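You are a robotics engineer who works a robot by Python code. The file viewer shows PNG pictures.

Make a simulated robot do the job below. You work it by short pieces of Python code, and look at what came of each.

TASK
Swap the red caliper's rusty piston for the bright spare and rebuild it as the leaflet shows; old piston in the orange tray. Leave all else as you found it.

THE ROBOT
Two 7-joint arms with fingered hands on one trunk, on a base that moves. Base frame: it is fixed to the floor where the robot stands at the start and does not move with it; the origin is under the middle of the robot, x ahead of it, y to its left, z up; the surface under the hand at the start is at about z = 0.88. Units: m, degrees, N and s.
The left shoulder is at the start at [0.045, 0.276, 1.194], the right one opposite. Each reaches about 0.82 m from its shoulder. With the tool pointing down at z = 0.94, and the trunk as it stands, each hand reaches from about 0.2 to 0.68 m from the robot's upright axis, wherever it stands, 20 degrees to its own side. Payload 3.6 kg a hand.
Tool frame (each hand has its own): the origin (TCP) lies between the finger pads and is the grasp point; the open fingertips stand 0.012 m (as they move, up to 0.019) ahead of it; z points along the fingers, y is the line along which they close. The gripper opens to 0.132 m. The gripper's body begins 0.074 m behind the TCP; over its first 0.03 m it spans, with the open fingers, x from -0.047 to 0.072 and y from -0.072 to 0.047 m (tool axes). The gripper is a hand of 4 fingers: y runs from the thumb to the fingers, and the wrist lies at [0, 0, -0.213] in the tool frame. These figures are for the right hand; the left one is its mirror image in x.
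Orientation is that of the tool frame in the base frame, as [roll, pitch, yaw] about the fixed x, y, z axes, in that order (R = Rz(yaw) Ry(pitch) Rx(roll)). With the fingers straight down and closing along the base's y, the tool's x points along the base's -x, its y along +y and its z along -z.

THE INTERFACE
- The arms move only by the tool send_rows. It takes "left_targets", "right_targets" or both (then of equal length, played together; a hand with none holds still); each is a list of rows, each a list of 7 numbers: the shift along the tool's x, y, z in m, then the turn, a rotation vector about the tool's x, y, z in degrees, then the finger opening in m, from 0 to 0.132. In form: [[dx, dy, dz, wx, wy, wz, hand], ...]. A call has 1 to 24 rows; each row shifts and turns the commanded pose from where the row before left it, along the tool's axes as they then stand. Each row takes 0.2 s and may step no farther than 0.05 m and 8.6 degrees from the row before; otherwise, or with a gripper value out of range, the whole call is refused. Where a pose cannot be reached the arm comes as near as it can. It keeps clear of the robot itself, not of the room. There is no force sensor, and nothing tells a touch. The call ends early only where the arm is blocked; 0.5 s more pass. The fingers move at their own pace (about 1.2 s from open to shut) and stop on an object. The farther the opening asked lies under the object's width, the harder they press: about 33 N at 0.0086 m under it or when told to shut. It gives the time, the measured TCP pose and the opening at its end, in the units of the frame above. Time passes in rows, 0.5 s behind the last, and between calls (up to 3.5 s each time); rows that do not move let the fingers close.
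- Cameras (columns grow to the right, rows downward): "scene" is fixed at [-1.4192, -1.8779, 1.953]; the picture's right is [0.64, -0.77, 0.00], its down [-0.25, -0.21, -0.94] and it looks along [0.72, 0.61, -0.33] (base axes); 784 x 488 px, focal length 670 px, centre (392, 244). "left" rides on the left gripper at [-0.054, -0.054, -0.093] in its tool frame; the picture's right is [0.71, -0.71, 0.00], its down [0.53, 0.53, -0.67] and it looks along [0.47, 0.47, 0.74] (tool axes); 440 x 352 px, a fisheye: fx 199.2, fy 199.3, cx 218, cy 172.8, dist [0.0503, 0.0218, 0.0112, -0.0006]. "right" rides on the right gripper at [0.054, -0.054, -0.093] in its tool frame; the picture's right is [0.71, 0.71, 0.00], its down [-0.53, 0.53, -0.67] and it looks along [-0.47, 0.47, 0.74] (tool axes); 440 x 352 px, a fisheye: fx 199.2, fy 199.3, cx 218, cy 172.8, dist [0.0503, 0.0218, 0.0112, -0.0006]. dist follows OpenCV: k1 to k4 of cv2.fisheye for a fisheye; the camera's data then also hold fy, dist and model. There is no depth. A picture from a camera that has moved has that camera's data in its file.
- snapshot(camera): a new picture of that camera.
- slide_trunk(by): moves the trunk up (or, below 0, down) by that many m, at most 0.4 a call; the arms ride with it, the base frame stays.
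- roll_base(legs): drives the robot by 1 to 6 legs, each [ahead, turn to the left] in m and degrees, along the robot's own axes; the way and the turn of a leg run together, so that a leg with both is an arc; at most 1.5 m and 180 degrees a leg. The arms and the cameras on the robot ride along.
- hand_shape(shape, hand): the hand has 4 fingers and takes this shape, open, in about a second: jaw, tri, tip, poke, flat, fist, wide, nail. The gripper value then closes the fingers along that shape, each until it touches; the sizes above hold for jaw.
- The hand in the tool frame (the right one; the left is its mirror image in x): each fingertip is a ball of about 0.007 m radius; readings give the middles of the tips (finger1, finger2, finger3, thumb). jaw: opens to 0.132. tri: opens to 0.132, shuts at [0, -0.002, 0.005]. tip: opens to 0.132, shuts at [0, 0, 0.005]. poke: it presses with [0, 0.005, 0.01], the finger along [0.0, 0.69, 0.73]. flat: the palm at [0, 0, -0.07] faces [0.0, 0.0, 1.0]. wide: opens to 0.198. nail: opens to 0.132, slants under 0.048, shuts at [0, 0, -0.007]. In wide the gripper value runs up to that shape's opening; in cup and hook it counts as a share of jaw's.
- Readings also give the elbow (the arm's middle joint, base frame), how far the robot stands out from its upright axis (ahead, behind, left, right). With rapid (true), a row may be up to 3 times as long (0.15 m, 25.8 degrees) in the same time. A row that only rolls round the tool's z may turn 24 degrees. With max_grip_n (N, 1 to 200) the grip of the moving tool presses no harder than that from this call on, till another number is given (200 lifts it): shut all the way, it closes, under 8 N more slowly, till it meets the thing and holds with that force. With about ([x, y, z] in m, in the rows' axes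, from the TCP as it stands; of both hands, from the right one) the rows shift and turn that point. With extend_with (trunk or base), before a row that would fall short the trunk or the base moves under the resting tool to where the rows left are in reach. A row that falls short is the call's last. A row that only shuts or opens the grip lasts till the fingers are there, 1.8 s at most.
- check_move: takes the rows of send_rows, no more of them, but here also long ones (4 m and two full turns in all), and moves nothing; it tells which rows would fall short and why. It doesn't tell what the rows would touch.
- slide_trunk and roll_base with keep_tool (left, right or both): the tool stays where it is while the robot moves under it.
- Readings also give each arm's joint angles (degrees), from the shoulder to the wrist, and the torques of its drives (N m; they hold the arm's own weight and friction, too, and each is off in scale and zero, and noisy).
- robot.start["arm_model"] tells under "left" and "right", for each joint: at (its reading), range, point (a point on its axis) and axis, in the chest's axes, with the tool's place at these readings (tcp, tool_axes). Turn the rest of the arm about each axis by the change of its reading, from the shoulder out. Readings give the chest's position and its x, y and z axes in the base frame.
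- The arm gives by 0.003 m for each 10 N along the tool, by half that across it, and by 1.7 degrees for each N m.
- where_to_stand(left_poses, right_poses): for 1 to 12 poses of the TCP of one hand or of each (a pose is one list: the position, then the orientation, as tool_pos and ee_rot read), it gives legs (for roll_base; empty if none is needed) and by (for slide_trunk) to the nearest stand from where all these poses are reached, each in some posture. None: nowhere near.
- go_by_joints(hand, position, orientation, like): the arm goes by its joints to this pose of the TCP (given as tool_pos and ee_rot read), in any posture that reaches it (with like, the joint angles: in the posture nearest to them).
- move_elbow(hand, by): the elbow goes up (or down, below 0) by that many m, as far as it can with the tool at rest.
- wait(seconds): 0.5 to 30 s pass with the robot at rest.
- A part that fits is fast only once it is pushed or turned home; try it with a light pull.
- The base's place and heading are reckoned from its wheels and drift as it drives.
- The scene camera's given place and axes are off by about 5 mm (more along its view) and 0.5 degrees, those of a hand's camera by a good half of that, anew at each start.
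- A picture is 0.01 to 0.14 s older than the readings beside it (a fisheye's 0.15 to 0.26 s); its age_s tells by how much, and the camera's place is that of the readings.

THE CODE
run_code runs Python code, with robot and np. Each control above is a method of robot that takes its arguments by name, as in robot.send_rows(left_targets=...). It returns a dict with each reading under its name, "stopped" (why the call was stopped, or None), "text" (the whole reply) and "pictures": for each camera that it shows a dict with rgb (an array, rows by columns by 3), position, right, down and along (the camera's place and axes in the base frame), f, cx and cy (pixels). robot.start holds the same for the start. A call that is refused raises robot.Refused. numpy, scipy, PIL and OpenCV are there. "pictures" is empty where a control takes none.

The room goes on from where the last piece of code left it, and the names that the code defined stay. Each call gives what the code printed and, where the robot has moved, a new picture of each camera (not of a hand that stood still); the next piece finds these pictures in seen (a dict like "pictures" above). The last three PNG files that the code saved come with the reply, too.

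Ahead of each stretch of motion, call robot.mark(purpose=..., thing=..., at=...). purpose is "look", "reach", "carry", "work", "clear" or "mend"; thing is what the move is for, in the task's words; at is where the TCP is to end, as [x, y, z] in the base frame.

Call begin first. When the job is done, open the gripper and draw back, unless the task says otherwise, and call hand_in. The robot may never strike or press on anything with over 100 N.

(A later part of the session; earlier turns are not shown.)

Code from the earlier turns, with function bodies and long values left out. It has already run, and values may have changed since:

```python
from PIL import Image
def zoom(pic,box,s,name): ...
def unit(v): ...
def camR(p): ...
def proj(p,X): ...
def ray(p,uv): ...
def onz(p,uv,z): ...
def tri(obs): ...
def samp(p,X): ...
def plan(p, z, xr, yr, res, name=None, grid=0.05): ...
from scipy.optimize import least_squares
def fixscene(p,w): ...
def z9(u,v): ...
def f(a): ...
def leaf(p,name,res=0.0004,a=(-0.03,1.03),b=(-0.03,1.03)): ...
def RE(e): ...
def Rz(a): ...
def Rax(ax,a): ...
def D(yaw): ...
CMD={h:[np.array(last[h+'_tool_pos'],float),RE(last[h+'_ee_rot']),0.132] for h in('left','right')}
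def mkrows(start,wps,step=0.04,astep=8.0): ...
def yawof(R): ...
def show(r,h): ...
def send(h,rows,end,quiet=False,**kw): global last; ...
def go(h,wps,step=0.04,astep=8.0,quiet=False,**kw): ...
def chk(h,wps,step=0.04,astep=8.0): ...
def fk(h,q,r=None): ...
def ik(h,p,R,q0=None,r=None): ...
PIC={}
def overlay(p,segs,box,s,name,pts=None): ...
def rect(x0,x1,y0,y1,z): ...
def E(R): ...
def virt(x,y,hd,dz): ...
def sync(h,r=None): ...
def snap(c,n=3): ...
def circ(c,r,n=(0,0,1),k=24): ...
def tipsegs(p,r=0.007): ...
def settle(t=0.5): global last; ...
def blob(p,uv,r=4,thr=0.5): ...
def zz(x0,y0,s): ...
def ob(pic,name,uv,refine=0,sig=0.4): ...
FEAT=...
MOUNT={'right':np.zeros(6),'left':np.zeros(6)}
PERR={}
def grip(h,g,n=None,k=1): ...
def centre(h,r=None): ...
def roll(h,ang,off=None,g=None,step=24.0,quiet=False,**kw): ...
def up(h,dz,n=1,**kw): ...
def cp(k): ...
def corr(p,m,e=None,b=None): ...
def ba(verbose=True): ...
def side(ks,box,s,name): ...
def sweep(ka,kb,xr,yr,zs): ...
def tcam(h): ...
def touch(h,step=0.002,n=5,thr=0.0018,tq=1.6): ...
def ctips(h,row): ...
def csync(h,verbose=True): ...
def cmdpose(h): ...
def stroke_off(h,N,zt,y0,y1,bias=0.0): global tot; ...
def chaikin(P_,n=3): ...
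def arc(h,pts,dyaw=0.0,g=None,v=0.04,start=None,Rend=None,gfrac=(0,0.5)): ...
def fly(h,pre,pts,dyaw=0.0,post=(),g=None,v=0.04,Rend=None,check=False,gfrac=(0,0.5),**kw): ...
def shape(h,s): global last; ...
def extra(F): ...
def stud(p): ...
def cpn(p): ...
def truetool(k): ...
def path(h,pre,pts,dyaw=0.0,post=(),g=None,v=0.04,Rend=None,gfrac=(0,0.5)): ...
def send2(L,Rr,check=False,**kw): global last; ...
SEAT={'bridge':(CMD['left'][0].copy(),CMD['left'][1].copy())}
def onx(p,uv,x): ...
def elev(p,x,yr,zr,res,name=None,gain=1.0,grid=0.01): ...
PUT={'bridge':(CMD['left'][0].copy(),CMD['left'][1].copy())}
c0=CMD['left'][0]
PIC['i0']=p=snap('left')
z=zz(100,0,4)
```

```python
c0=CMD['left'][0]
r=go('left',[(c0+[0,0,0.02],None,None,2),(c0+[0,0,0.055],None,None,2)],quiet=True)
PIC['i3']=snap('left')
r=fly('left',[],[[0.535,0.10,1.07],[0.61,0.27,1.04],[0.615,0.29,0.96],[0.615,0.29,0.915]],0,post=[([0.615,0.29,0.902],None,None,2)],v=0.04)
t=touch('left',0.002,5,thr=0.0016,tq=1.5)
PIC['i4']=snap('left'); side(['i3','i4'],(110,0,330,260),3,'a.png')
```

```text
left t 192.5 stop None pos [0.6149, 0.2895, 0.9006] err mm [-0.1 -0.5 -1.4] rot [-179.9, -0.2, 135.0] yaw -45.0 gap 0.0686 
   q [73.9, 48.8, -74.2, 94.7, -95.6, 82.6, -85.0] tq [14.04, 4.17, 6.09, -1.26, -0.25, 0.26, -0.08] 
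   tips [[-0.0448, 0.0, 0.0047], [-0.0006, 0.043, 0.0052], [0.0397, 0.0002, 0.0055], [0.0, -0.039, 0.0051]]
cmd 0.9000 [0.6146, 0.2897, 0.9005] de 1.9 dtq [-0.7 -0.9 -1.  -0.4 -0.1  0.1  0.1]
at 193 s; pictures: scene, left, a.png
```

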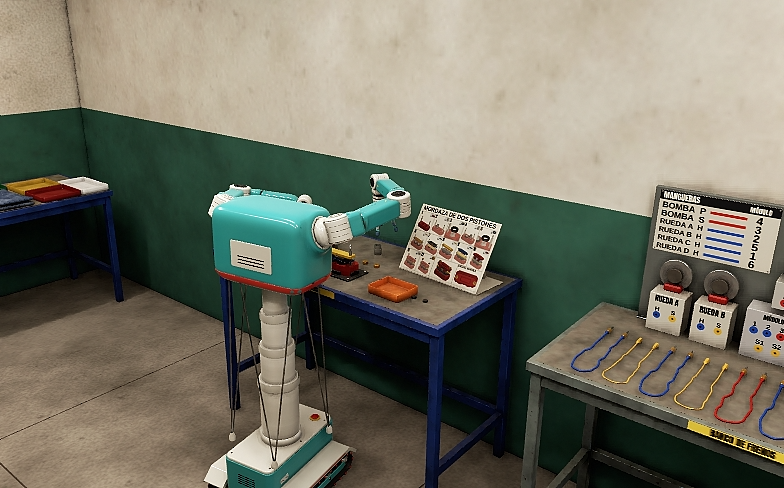

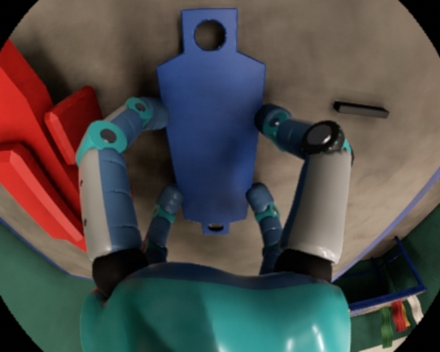

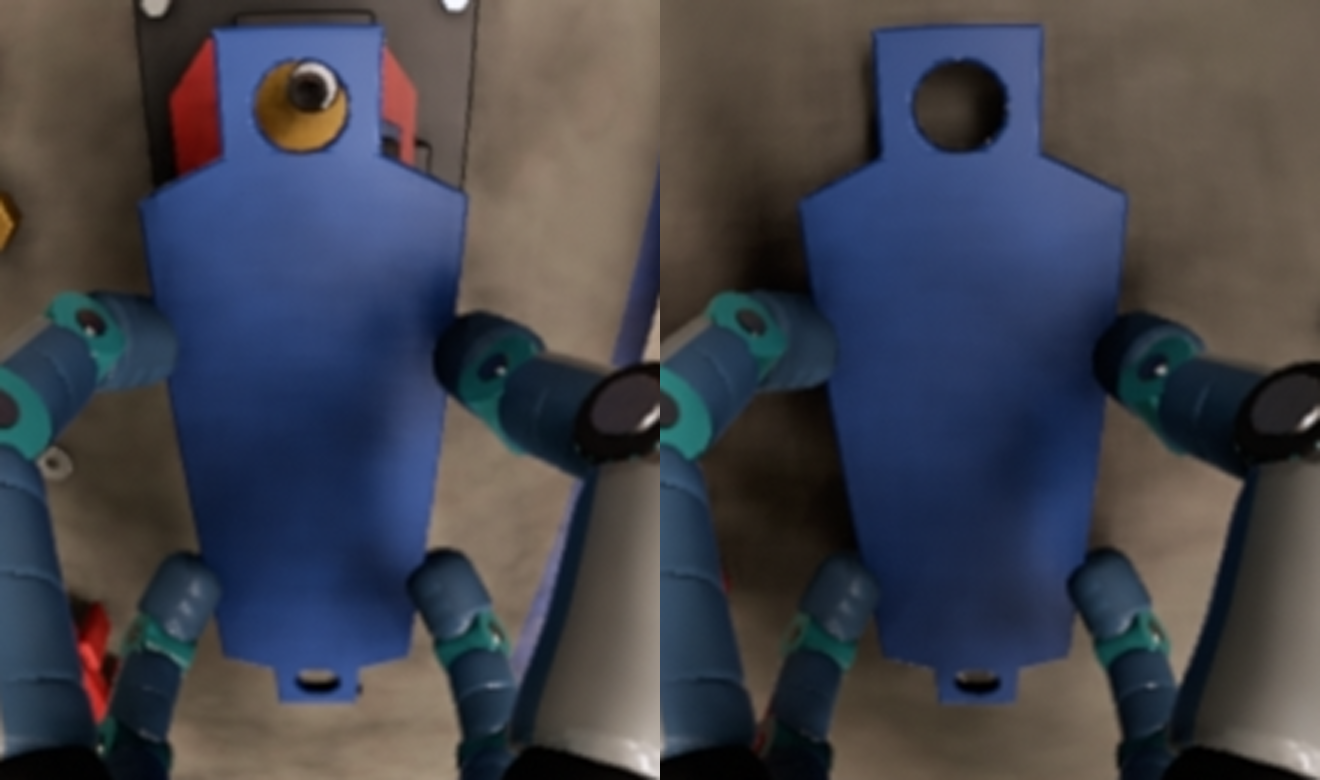

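```python
t=touch('left',0.0015,3,thr=0.001,tq=0.9)
PUT['opad']=(CMD['left'][0].copy(),CMD['left'][1].copy())
PIC['i5']=snap('left')
robot.mark(purpose='clear',thing='outer pad',at=[0.615,0.29,0.94])
r=grip('left',0.095,None,1)
PIC['i6']=snap('left')
robot.mark(purpose='reach',thing='yellow block',at=[0.5306,0.0003,0.976])
c0=CMD['left'][0]
r=fly('left',[(c0+[0,0,0.025],None,None)],[[0.612,0.285,1.03],[0.55,0.15,1.075],[0.5306,0.0,1.07],[0.5306,0.0,1.02]],0,g=0.085,post=[(None,None,None,2)],gfrac=(0.1,0.4))
PIC['j0']=p=snap('left'); zoom(p,(100,0,340,290),4,'a.png'); side(['i5','i6'],(120,0,320,250),3,'b.png'); PIC['j0r']=snap('right',6)
for k in('position','right','down','along','tp'): PIC['j0r'][k]=PIC['h0r'][k]
PERR['j0r']=PERR['h0r']; elev(cp('j0r'),0.5485,(-0.11,0.11),(0.92,1.03),0.0002,'c.png',1.6);
```

```text
cmd 0.8985 [0.6146, 0.2897, 0.9002] de 1.2 dtq [-2.2 -0.4 -1.4 -0.2  0.3  0.2 -0.1]
left t 195.3 stop None pos [0.6137, 0.2901, 0.8977] err mm [-1.3  0.1 -0.8] rot [-179.9, -0.2, 135.0] yaw -45.0 gap 0.096 
   q [73.5, 48.7, -74.4, 94.4, -96.0, 82.3, -85.2] tq [12.96, 3.0, 4.88, -1.52, -0.17, 0.32, -0.05] 
   tips [[-0.0548, 0.0006, 0.0053], [0.0002, 0.0541, 0.0054], [0.0542, 0.0, 0.0055], [0.0, -0.0533, 0.0046]]
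left t 198.7 stop None pos [0.5311, -0.0006, 1.02] err mm [ 0.5 -0.6  0. ] rot [-179.9, -0.2, 135.0] yaw -45.0 gap 0.0854 
   q [98.3, 14.1, -72.0, 90.8, -84.0, 90.4, -49.1] tq [11.28, 3.44, 4.86, -2.33, -0.19, 0.28, -0.06] 
   tips [[-0.0492, -0.0007, 0.0055], [0.0001, 0.0493, 0.0051], [0.0498, -0.0009, 0.0051], [0.0, -0.0481, 0.0061]]
at 199 s; pictures: scene, left, a.png, b.png, c.png
```

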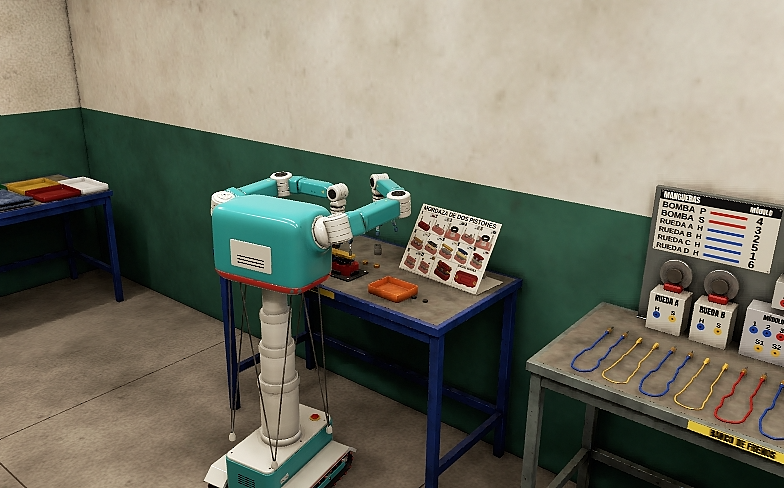

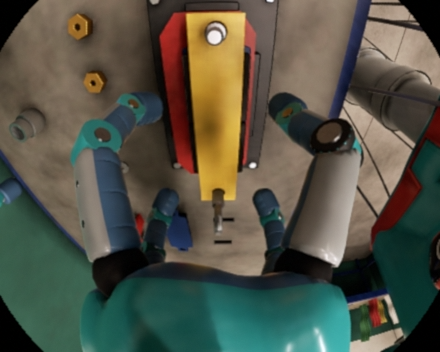

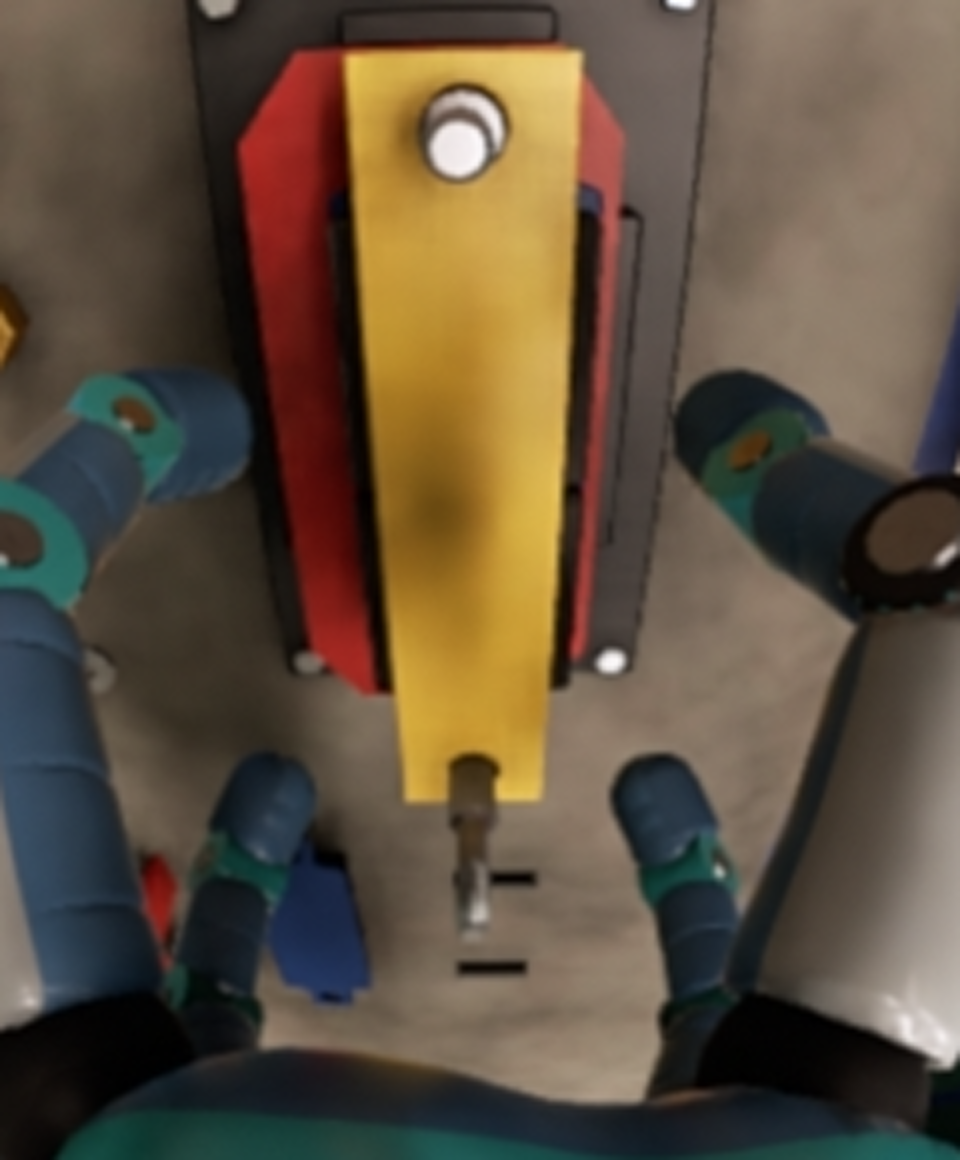

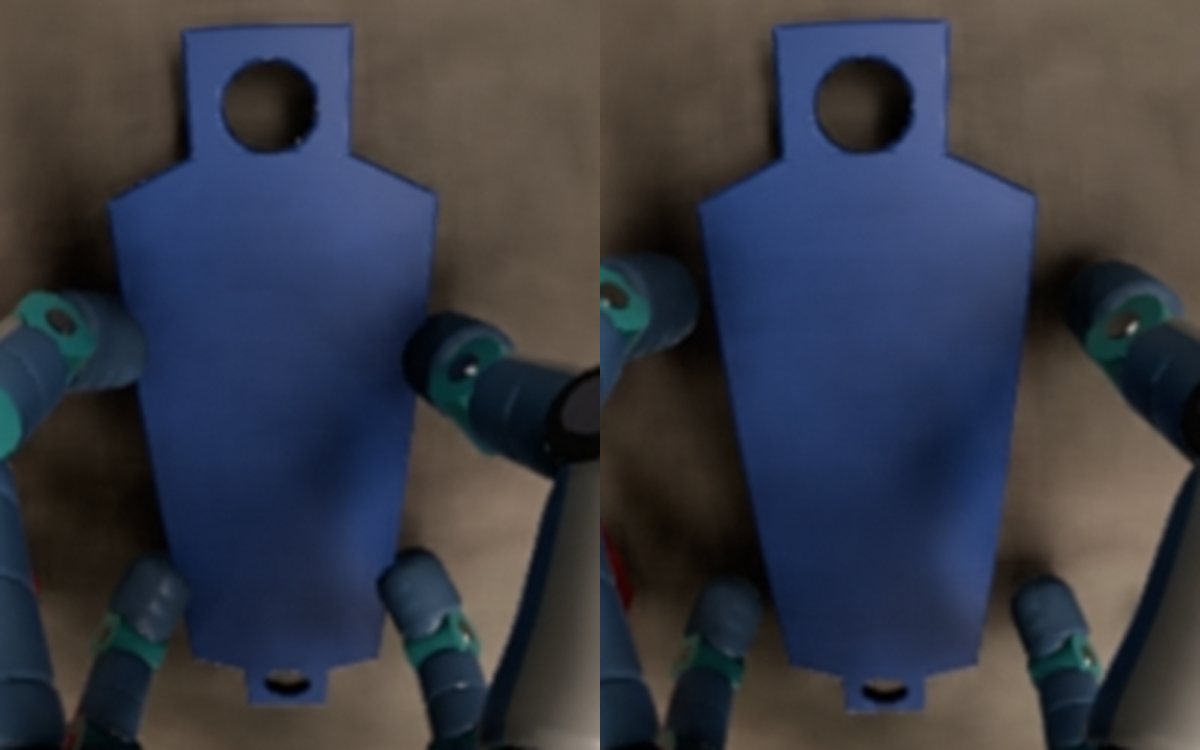

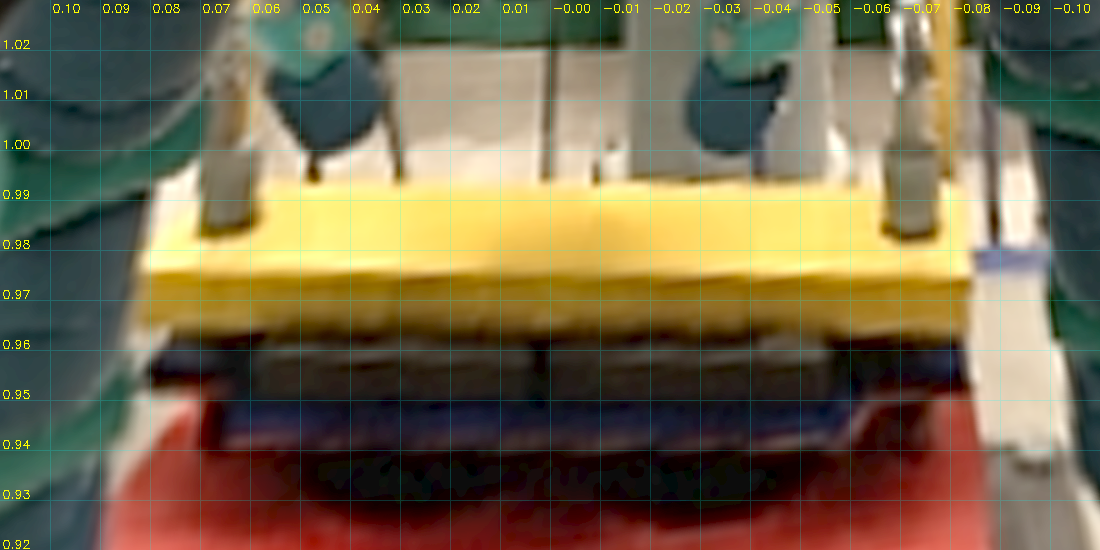

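```python
z=zz(100,0,4)
def pnp(k,obs,sig=None):
    p=PIC[k]; m=MOUNT[p['hand']]; sig=np.array(sig or [0.0008]*3+[0.002]*3)
    def f(e):
        q=corr(p,m,e); return np.concatenate([(proj(q,FEAT[n] if isinstance(n,str) else n)-np.array(uv))/s for n,uv,s in obs]+[e/sig])
    s=least_squares(f,np.zeros(6),x_scale=0.001); PERR[k]=s.x
    tp,tR=truetool(k); print(k,'true tool',tp.round(4),'yaw %.2f'%yawof(tR),'z',tR[:,2].round(4),'cmd',CMD[p['hand']][0].round(4),'res',(s.fun[:-6]).round(1)); return tp,tR
p=PIC['j0']
pnp('j0',[('sR',blob(p,z(457,148),7),0.3),('sL',z(473,932),0.8),('bFL',blob(p,z(611,661),4),0.4),('bBL',blob(p,z(308,661),3),0.6),('N1',(80,26.5),0.7),('N2',(94.5,83),0.7)])
for q in(0.973,0.975,0.977): print(q,[onz(cp('j0'),z(*u),q).round(4)[:2] for u in((346,53),(583,51),(404,801),(543,800))])
```

```text
j0 true tool [ 5.3260e-01 -1.0000e-03  1.0201e+00] yaw -45.10 z [-4.0e-04 -2.1e-03 -1.0e+00] cmd [0.5306 0.     1.02  ] res [ 0.5  0.4  0.1 -1.5 -0.1 -0.3  0.8  0.  -2.   0.6 -1.2 -0.8]
0.973 [array([ 0.5498, -0.0845]), array([ 0.5129, -0.0845]), array([0.5498, 0.0897]), array([0.5115, 0.0894])]
0.975 [array([ 0.5495, -0.0844]), array([ 0.5131, -0.0844]), array([0.5495, 0.0873]), array([0.5117, 0.0871])]
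0.977 [array([ 0.5492, -0.0843]), array([ 0.5134, -0.0844]), array([0.5492, 0.085 ]), array([0.512 , 0.0847])]
at 199 s; pictures: none, as the robot has not moved
```

```python
r=go('left',[([0.5298,0.0007,0.99],None,None,2),([0.5298,0.0007,0.978],None,None,2)])
r=grip('left',0.0,20,2)
PIC['j1']=snap('left'); PIC['j1r']=snap('right')
SEAT['block']=(CMD['left'][0].copy(),CMD['left'][1].copy())
robot.mark(purpose='carry',thing='yellow block',at=[0.61,0.49,0.897])
r=go('left',[(CMD['left'][0]+[0,0,0.006],None,None,2),(None,None,None)])
PIC['j2']=snap('left'); side(['j1','j2'],(110,0,330,280),3,'a.png'); PIC['j2r']=snap('right'); side(['j1r','j2r'],(140,180,300,300),4,'b.png')
```

```text
left t 200.0 stop None pos [0.5303, 0.0016, 0.9787] err mm [0.5 0.9 0.7] rot [-179.9, -0.1, 135.0] yaw -45.0 gap 0.0854 
   q [94.7, 13.3, -75.6, 91.9, -87.8, 87.0, -48.5] tq [11.11, 3.06, 4.64, -1.89, -0.27, 0.21, -0.01] 
   tips [[-0.0492, -0.0007, 0.0055], [0.0001, 0.0493, 0.0051], [0.0498, -0.0009, 0.0051], [0.0, -0.0481, 0.0061]]
left t 202.1 stop None pos [0.5304, 0.0018, 0.9784] err mm [0.6 1.1 0.4] rot [-179.9, -0.2, 135.0] yaw -45.0 gap 0.0507 
   q [94.7, 13.3, -75.6, 91.9, -87.8, 87.0, -48.5] tq [11.63, 2.49, 5.04, -2.19, -0.18, 0.31, -0.07] 
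   tips [[-0.0313, 0.0002, 0.004], [0.0003, 0.0314, 0.0043], [0.0291, 0.0002, 0.0039], [-0.0005, -0.0297, 0.0043]]
left t 202.8 stop None pos [0.5309, 0.0027, 0.9837] err mm [ 1.1  2.  -0.3] rot [-179.9, -0.1, 135.1] yaw -44.9 gap 0.0507 
   q [95.2, 13.5, -75.2, 92.1, -87.3, 87.4, -48.3] tq [11.93, 2.78, 5.18, -1.91, 0.05, 0.32, -0.08] 
   tips [[-0.0313, 0.0002, 0.004], [0.0003, 0.0301, 0.0039], [0.0291, 0.0002, 0.0039], [-0.0005, -0.0297, 0.0043]]
at 203 s; pictures: scene, left, a.png, b.png
```

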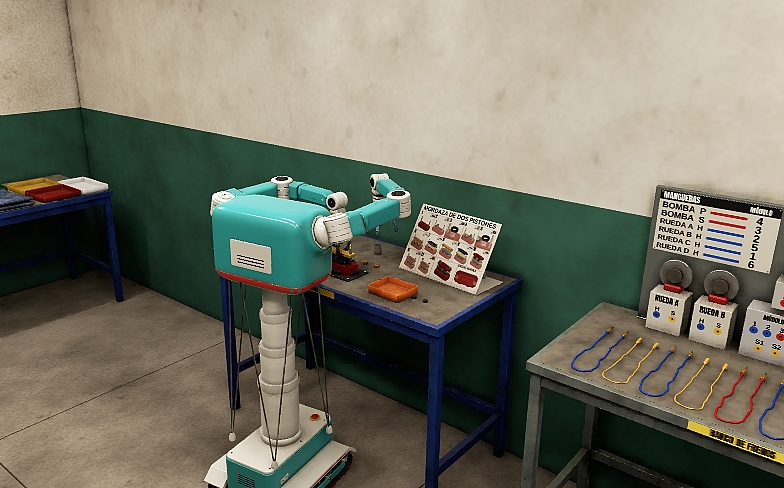

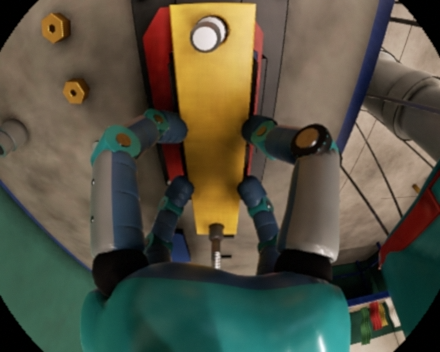

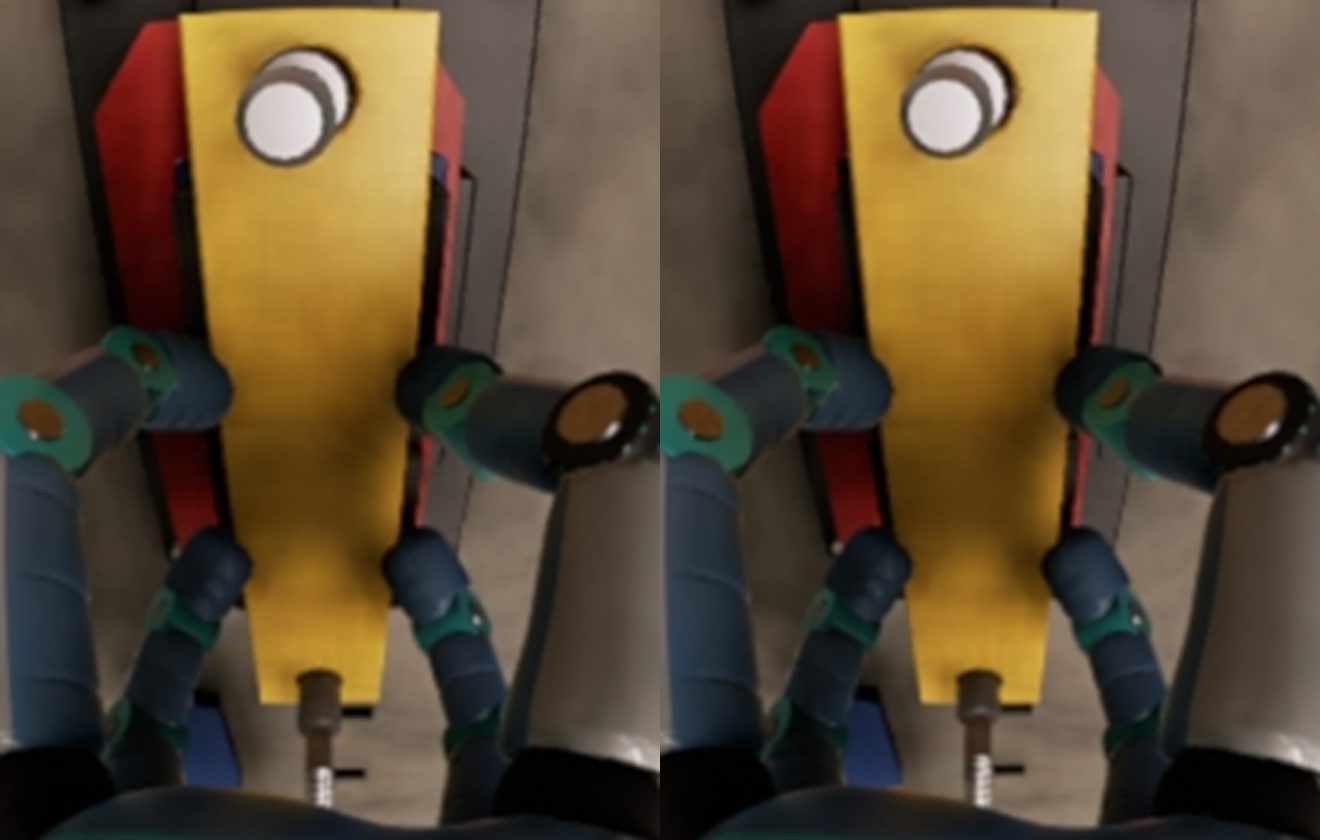

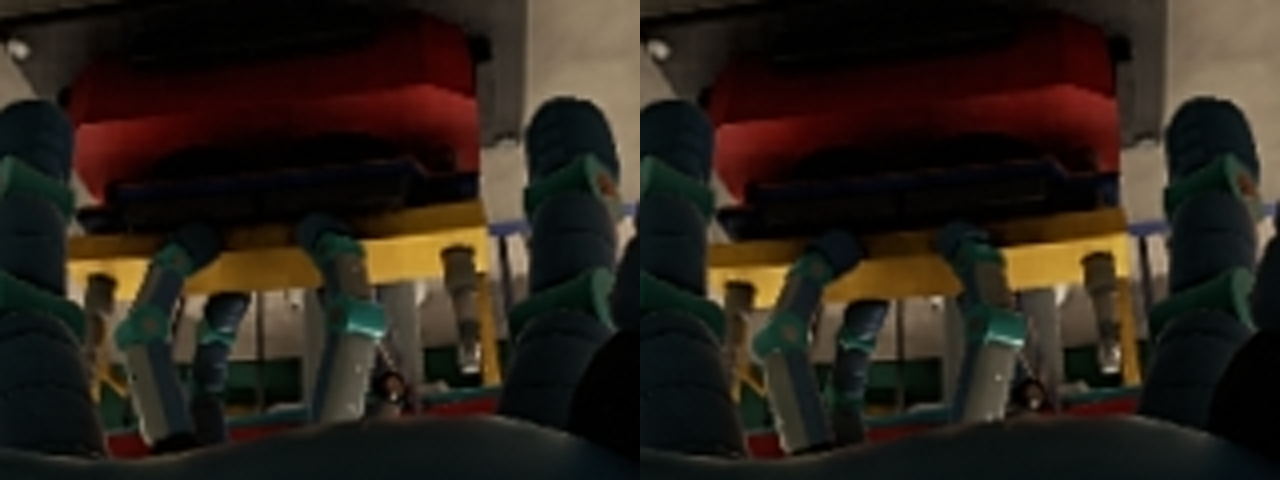

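```python
c0=CMD['left'][0]
r=go('left',[(c0+[0,0,0.03],None,None,3),(c0+[0,0,0.066],None,None,2)],quiet=True)
PIC['j3']=snap('left')
r=fly('left',[],[[0.535,0.10,1.065],[0.60,0.46,1.03],[0.60,0.485,0.96],[0.60,0.485,0.915]],0,post=[([0.60,0.485,0.90],None,None,2)],v=0.045)
t=touch('left',0.002,5,thr=0.0016,tq=1.3)
PIC['j4']=snap('left'); side(['j3','j4'],(110,0,330,260),3,'a.png')
```

```text
left t 208.5 stop None pos [0.5989, 0.4851, 0.9001] err mm [-1.1  0.1  0.1] rot [-180.0, -0.1, 134.9] yaw -45.1 gap 0.0501 
   q [66.0, 68.1, -70.7, 86.4, -90.9, 79.2, -113.6] tq [11.46, 5.71, 4.94, -1.8, -0.18, 0.33, 0.0] 
   tips [[-0.0313, 0.0002, 0.004], [0.0003, 0.0301, 0.0039], [0.0291, 0.0002, 0.0039], [-0.0005, -0.0297, 0.0043]]
cmd 0.8980 [0.5993, 0.4853, 0.8982] de 0.1 dtq [-0.1 -0.7 -0.1 -0.3  0.  -0.  -0. ]
cmd 0.8960 [0.6002, 0.4845, 0.8961] de 0.0 dtq [-0.2 -0.  -0.1  0.   0.  -0.  -0.1]
cmd 0.8940 [0.6015, 0.4853, 0.8962] de 2.1 dtq [-1.4 -0.8 -1.   0.4  0.2  0.1 -0. ]
at 211 s; pictures: scene, left, a.png
```

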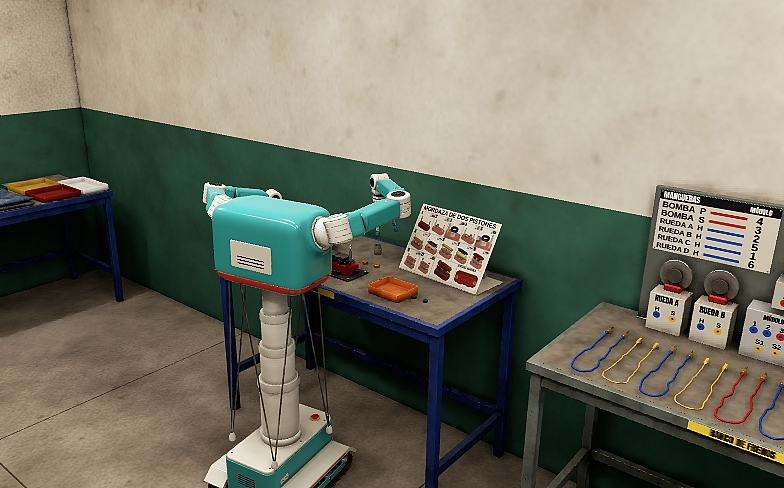

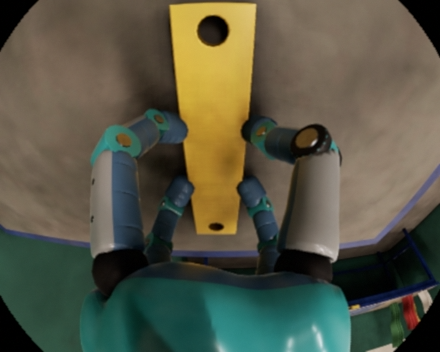

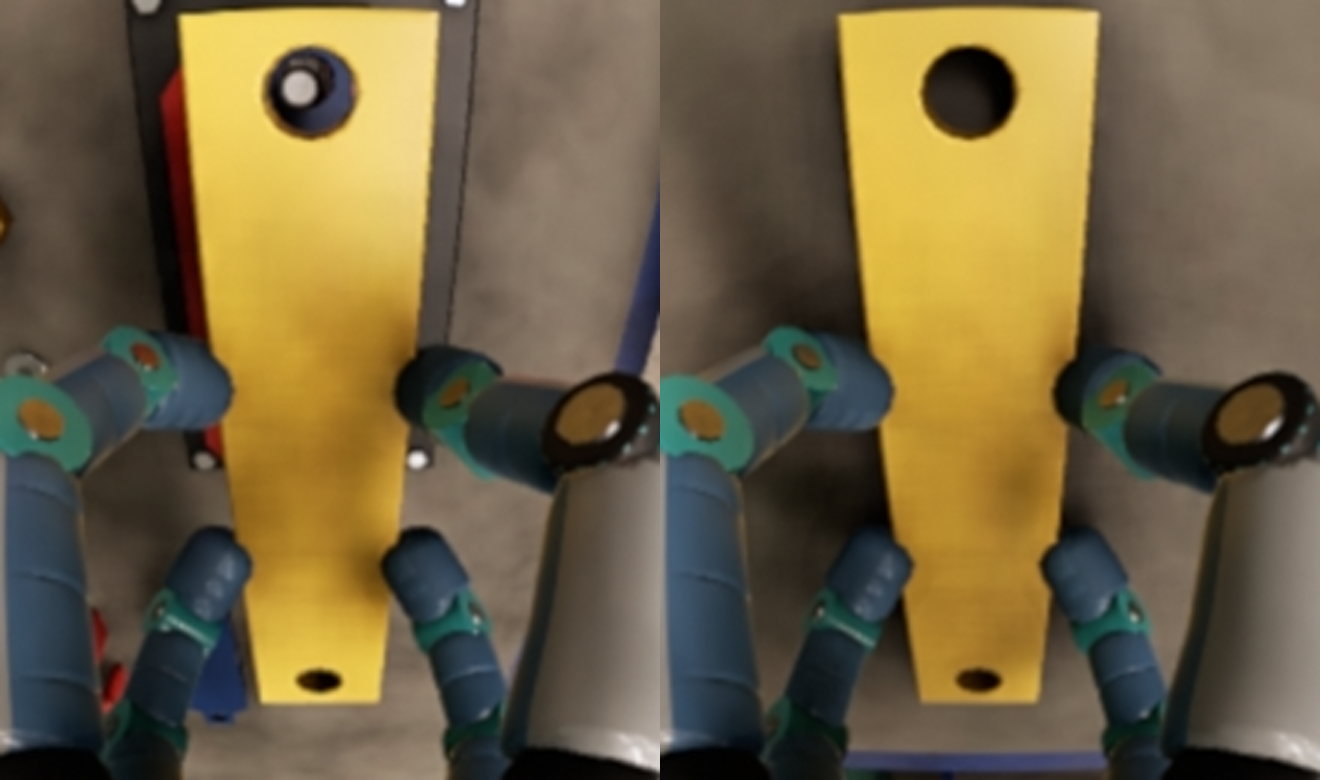

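```python
go('left',[(CMD['left'][0]+[0,0,0.0015],None,None)],quiet=True)
PUT['block']=(CMD['left'][0].copy(),CMD['left'][1].copy())
robot.mark(purpose='clear',thing='yellow block',at=[0.60,0.485,0.94])
r=grip('left',0.075,None,1)
PIC['j6']=snap('left')
robot.mark(purpose='reach',thing='inner pad',at=[0.5306,0.0003,0.964])
c0=CMD['left'][0]
r=fly('left',[(c0+[0,0,0.025],None,None)],[[0.598,0.47,1.02],[0.55,0.17,1.075],[0.5302,0.0,1.07],[0.5302,0.0,1.01]],0,g=0.10,v=0.045,post=[(None,None,None,2)],gfrac=(0.1,0.4))
PIC['k0']=p=snap('left'); zoom(p,(100,0,340,290),4,'a.png'); side(['j4','j6'],(120,0,320,250),3,'b.png')
def rsnap(k,n=6):
    PIC[k]=snap('right',n)
    for a in('position','right','down','along','tp'): PIC[k][a]=PIC['h0r'][a]
    PERR[k]=PERR['h0r']; return cp(k)
elev(rsnap('k0r'),0.556,(-0.11,0.11),(0.92,1.03),0.0002,'c.png',1.6);
```

```text
left t 212.6 stop None pos [0.5998, 0.4858, 0.8947] err mm [-0.2  0.8 -0.8] rot [-180.0, -0.2, 134.9] yaw -45.1 gap 0.0754 
   q [65.5, 67.9, -70.8, 85.9, -91.2, 78.7, -113.9] tq [11.28, 4.85, 4.68, -1.98, -0.17, 0.32, -0.06] 
   tips [[-0.0447, -0.0005, 0.0052], [-0.0001, 0.0445, 0.0053], [0.0435, -0.0007, 0.0054], [0.0, -0.0452, 0.0044]]
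left t 216.9 stop None pos [0.5323, 0.0008, 1.0094] err mm [ 2.1  0.8 -0.6] rot [-180.0, -0.2, 134.9] yaw -45.1 gap 0.0979 
   q [98.9, 14.6, -73.4, 91.3, -83.4, 89.0, -49.1] tq [11.35, 3.59, 4.87, -2.26, -0.21, 0.27, -0.06] 
   tips [[-0.0561, 0.0002, 0.0053], [0.0003, 0.0561, 0.0055], [0.0558, 0.0, 0.0048], [-0.0007, -0.0569, 0.0054]]
at 217 s; pictures: scene, left, a.png, b.png, c.png
```

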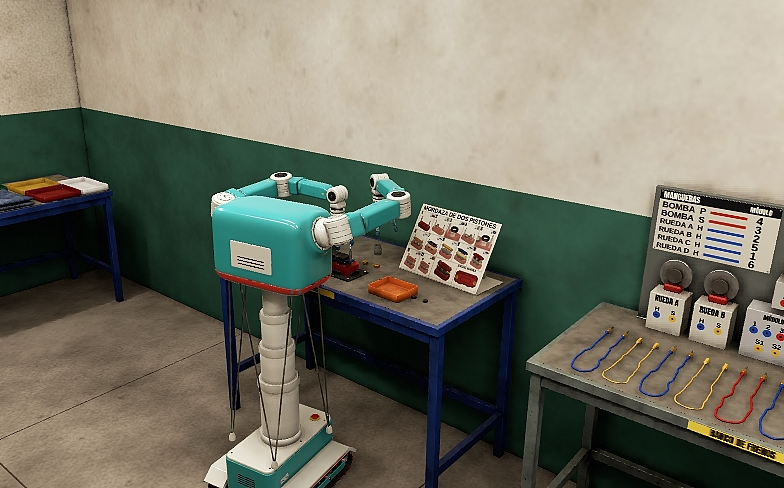

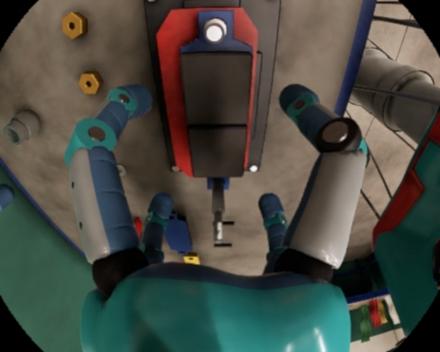

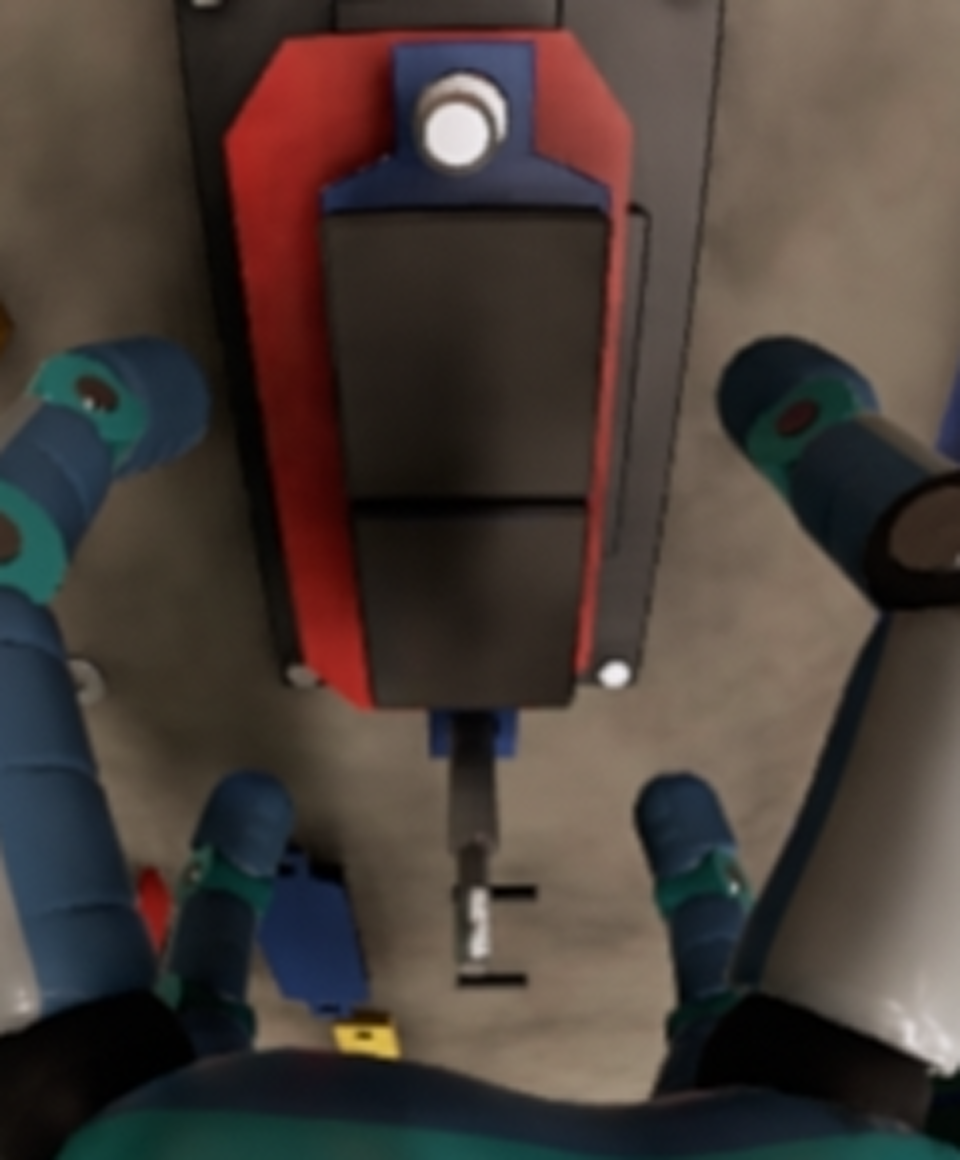

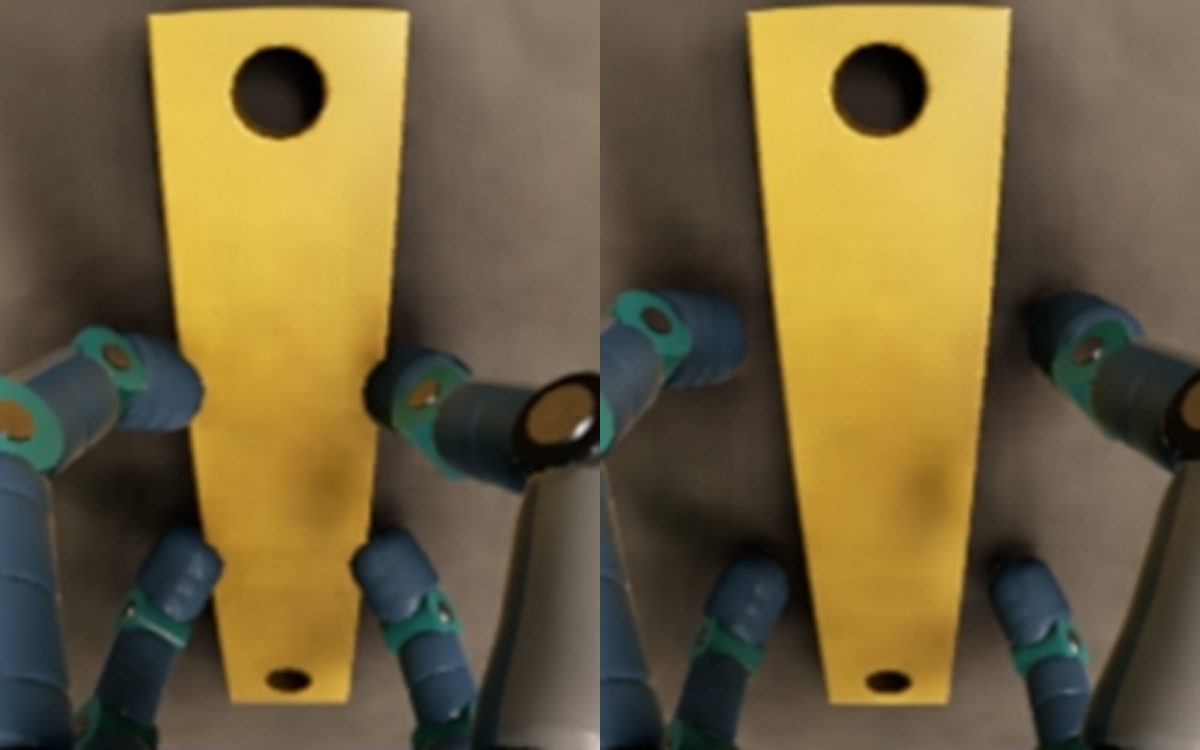

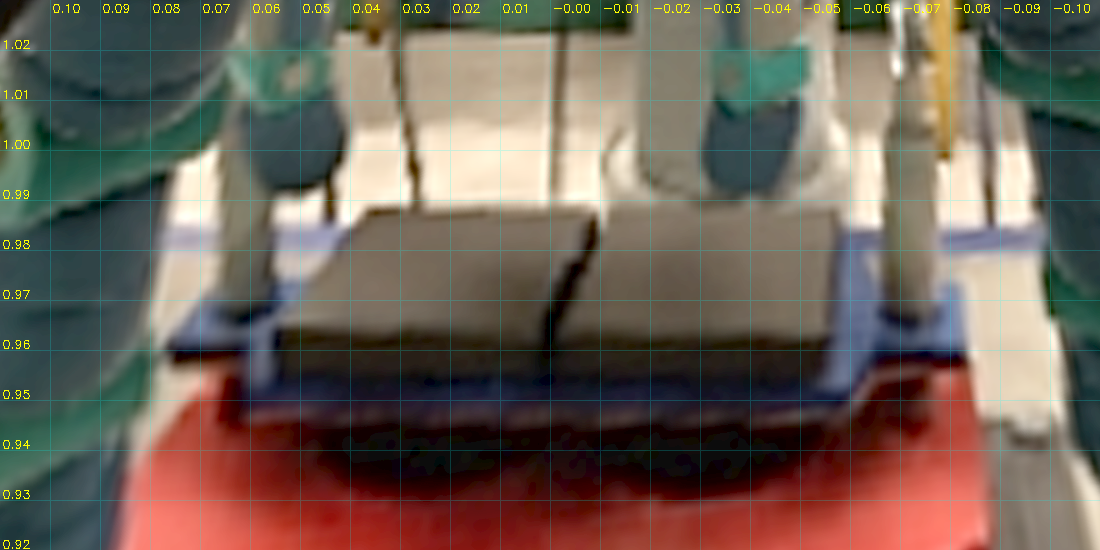

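```python
p=PIC['k0']
tp,tR=pnp('k0',[('sR',blob(p,z(456,134),8),0.3),('sL',z(473,968),0.8),('bFL',blob(p,z(614,674),4),0.4),('bBL',blob(p,z(301,674),3),0.6)])
d=np.r_[np.array([0.531,0.0004])-tp[:2],0]*0.8; c0=CMD['left'][0]+d
r=go('left',[([c0[0],c0[1],0.978],None,None,2),([c0[0],c0[1],0.9635],None,None,2)])
r=grip('left',0.0,20,2)
PIC['k1']=snap('left'); rsnap('k1r')
SEAT['ipad']=(CMD['left'][0].copy(),CMD['left'][1].copy())
robot.mark(purpose='carry',thing='inner pad',at=[0.435,0.28,0.898])
r=go('left',[(CMD['left'][0]+[0,0,0.007],None,None,2),(None,None,None)])
PIC['k2']=snap('left'); side(['k1','k2'],(110,0,330,280),3,'a.png'); rsnap('k2r')
Image.fromarray(np.vstack([elev(cp(k),0.556,(-0.11,0.11),(0.925,1.035),0.0002,None,1.8) for k in('k1r','k2r')])).save('b.png')
```

```text
k0 true tool [0.5325 0.0011 1.0095] yaw -45.03 z [-3.6e-03 -5.0e-04 -1.0e+00] cmd [0.5302 0.     1.01  ] res [ 0.1  0.3 -0.1 -1.1 -0.6  0.2  0.9  0.4]
left t 218.1 stop None pos [0.5298, 0.0008, 0.9615] err mm [ 0.8  1.4 -2. ] rot [-179.9, -0.1, 135.0] yaw -45.0 gap 0.0979 
   q [94.9, 13.0, -77.5, 91.9, -87.9, 85.1, -48.2] tq [11.33, 2.24, 4.66, -1.9, -0.21, 0.25, -0.01] 
   tips [[-0.0561, 0.0002, 0.0053], [0.0003, 0.0561, 0.0055], [0.0558, 0.0, 0.0048], [-0.0007, -0.0569, 0.0054]]
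left t 220.3 stop None pos [0.5296, -0.0002, 0.9625] err mm [ 0.6  0.4 -1. ] rot [-179.9, -0.1, 135.2] yaw -44.8 gap 0.068 
   q [94.9, 13.0, -77.5, 91.8, -87.9, 85.1, -48.0] tq [11.36, 1.82, 5.31, -1.14, 0.35, 0.2, -0.21] 
   tips [[-0.0406, -0.0001, 0.005], [0.0, 0.0406, 0.0049], [0.0399, -0.0008, 0.0051], [0.0003, -0.04, 0.005]]
left t 221.0 stop None pos [0.5319, -0.0008, 0.967] err mm [ 2.9 -0.2 -3.5] rot [-180.0, -0.2, 135.3] yaw -44.7 gap 0.0679 
   q [95.4, 13.3, -77.1, 91.9, -87.3, 85.6, -48.0] tq [13.04, 2.43, 6.45, -1.59, 0.39, 0.39, -0.28] 
   tips [[-0.0406, -0.0001, 0.005], [0.0, 0.0406, 0.0049], [0.0399, -0.0008, 0.0051], [-0.0005, -0.0414, 0.0054]]
at 221 s; pictures: scene, left, a.png, b.png
```

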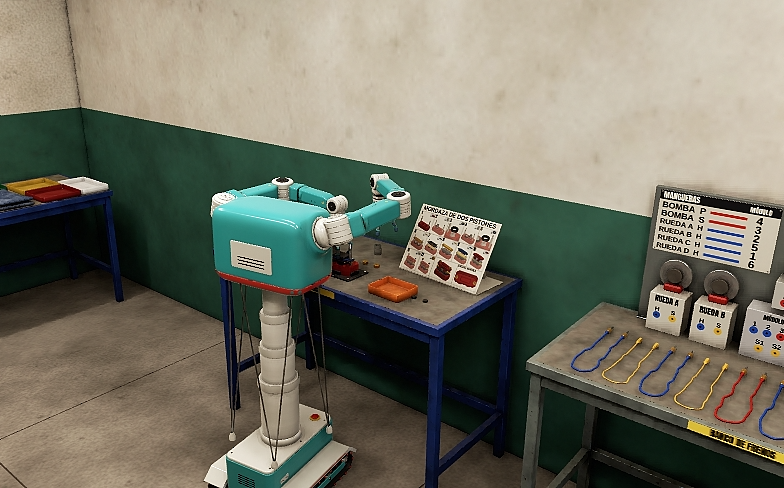

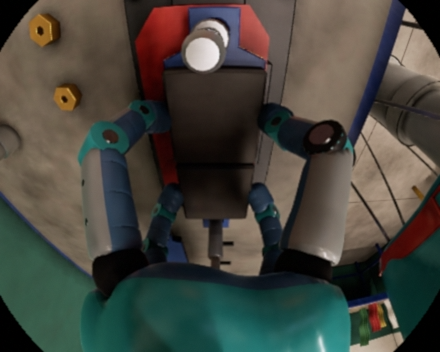

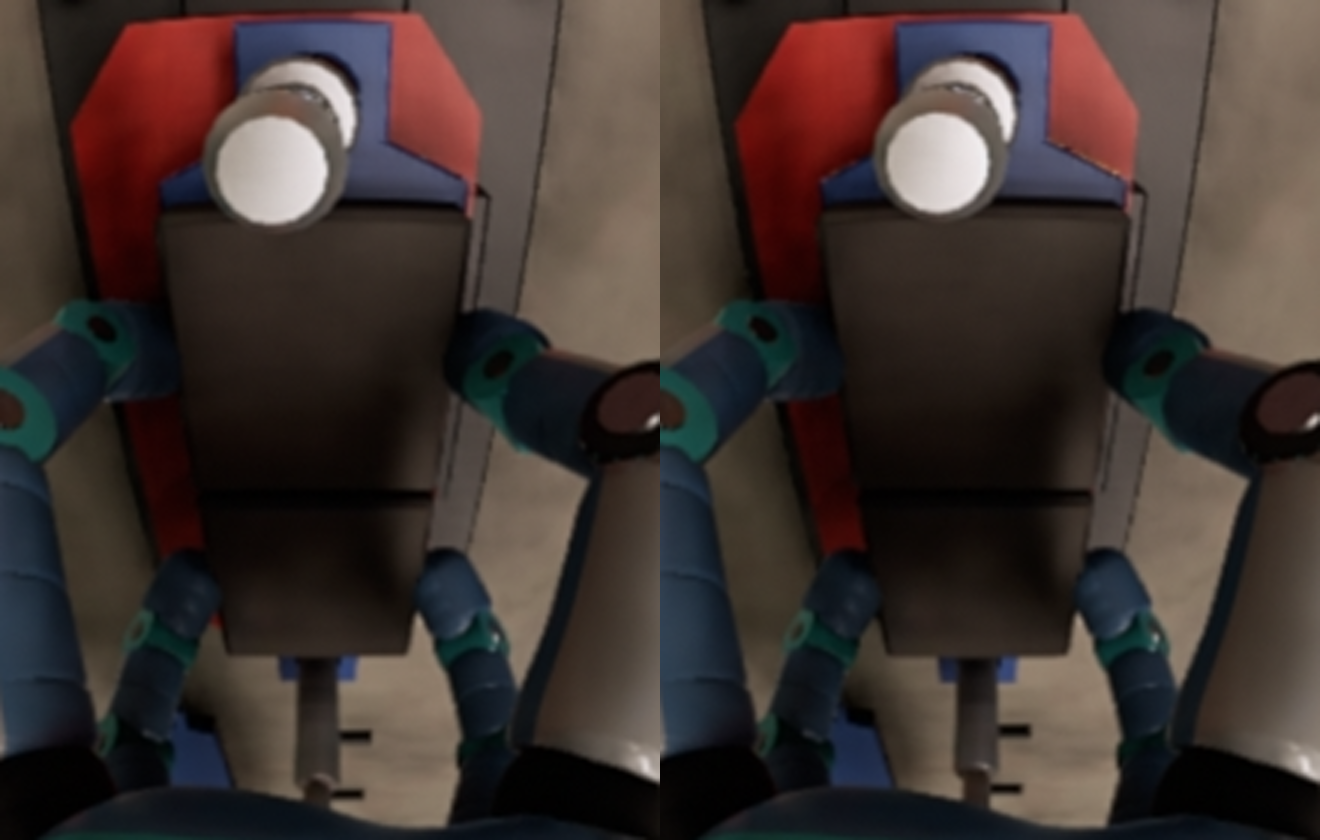

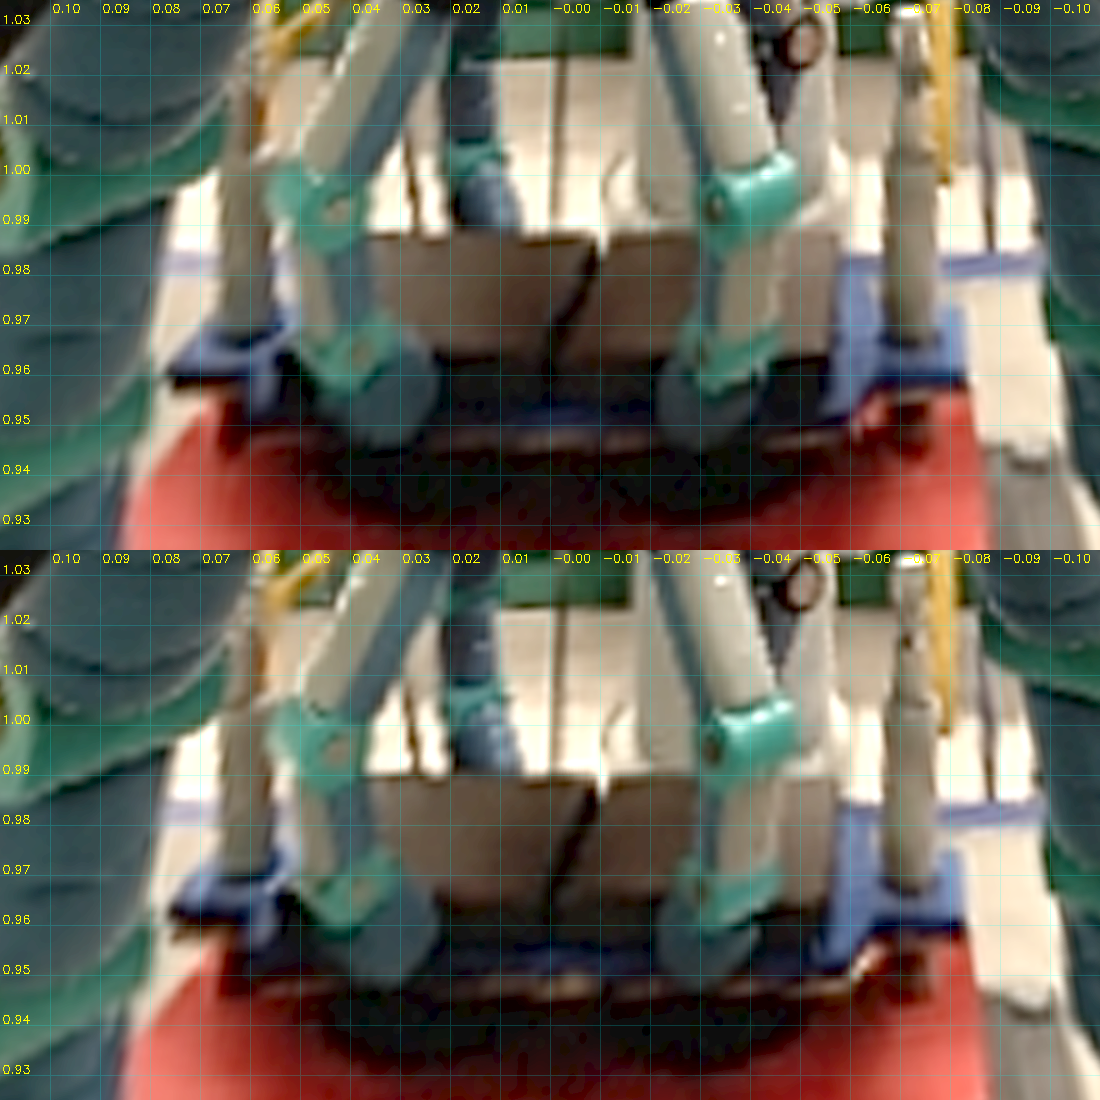

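```python
r=go('left',[(CMD['left'][0]+[0.002,0,0],D(-44.6),None),(CMD['left'][0]+[0.002,0,0.008],None,None,3),(None,None,None)])
PIC['k3']=snap('left'); side(['k2','k3'],(110,0,330,280),3,'a.png'); rsnap('k3r')
elev(cp('k3r'),0.556,(-0.11,0.11),(0.925,1.035),0.0002,'b.png',1.8);
```

```text
left t 222.5 stop None pos [0.5316, -0.0009, 0.9771] err mm [ 0.6 -0.3 -1.4] rot [-179.8, -0.1, 135.4] yaw -44.6 gap 0.068 
   q [96.1, 13.4, -76.3, 91.5, -86.6, 86.1, -48.2] tq [13.16, 3.34, 6.38, -2.55, -0.37, 0.05, -0.14] 
   tips [[-0.0395, 0.0003, 0.0052], [0.0, 0.0406, 0.0049], [0.0399, -0.0008, 0.0051], [-0.0005, -0.0414, 0.0054]]
at 222 s; pictures: scene, left, a.png, b.png
```

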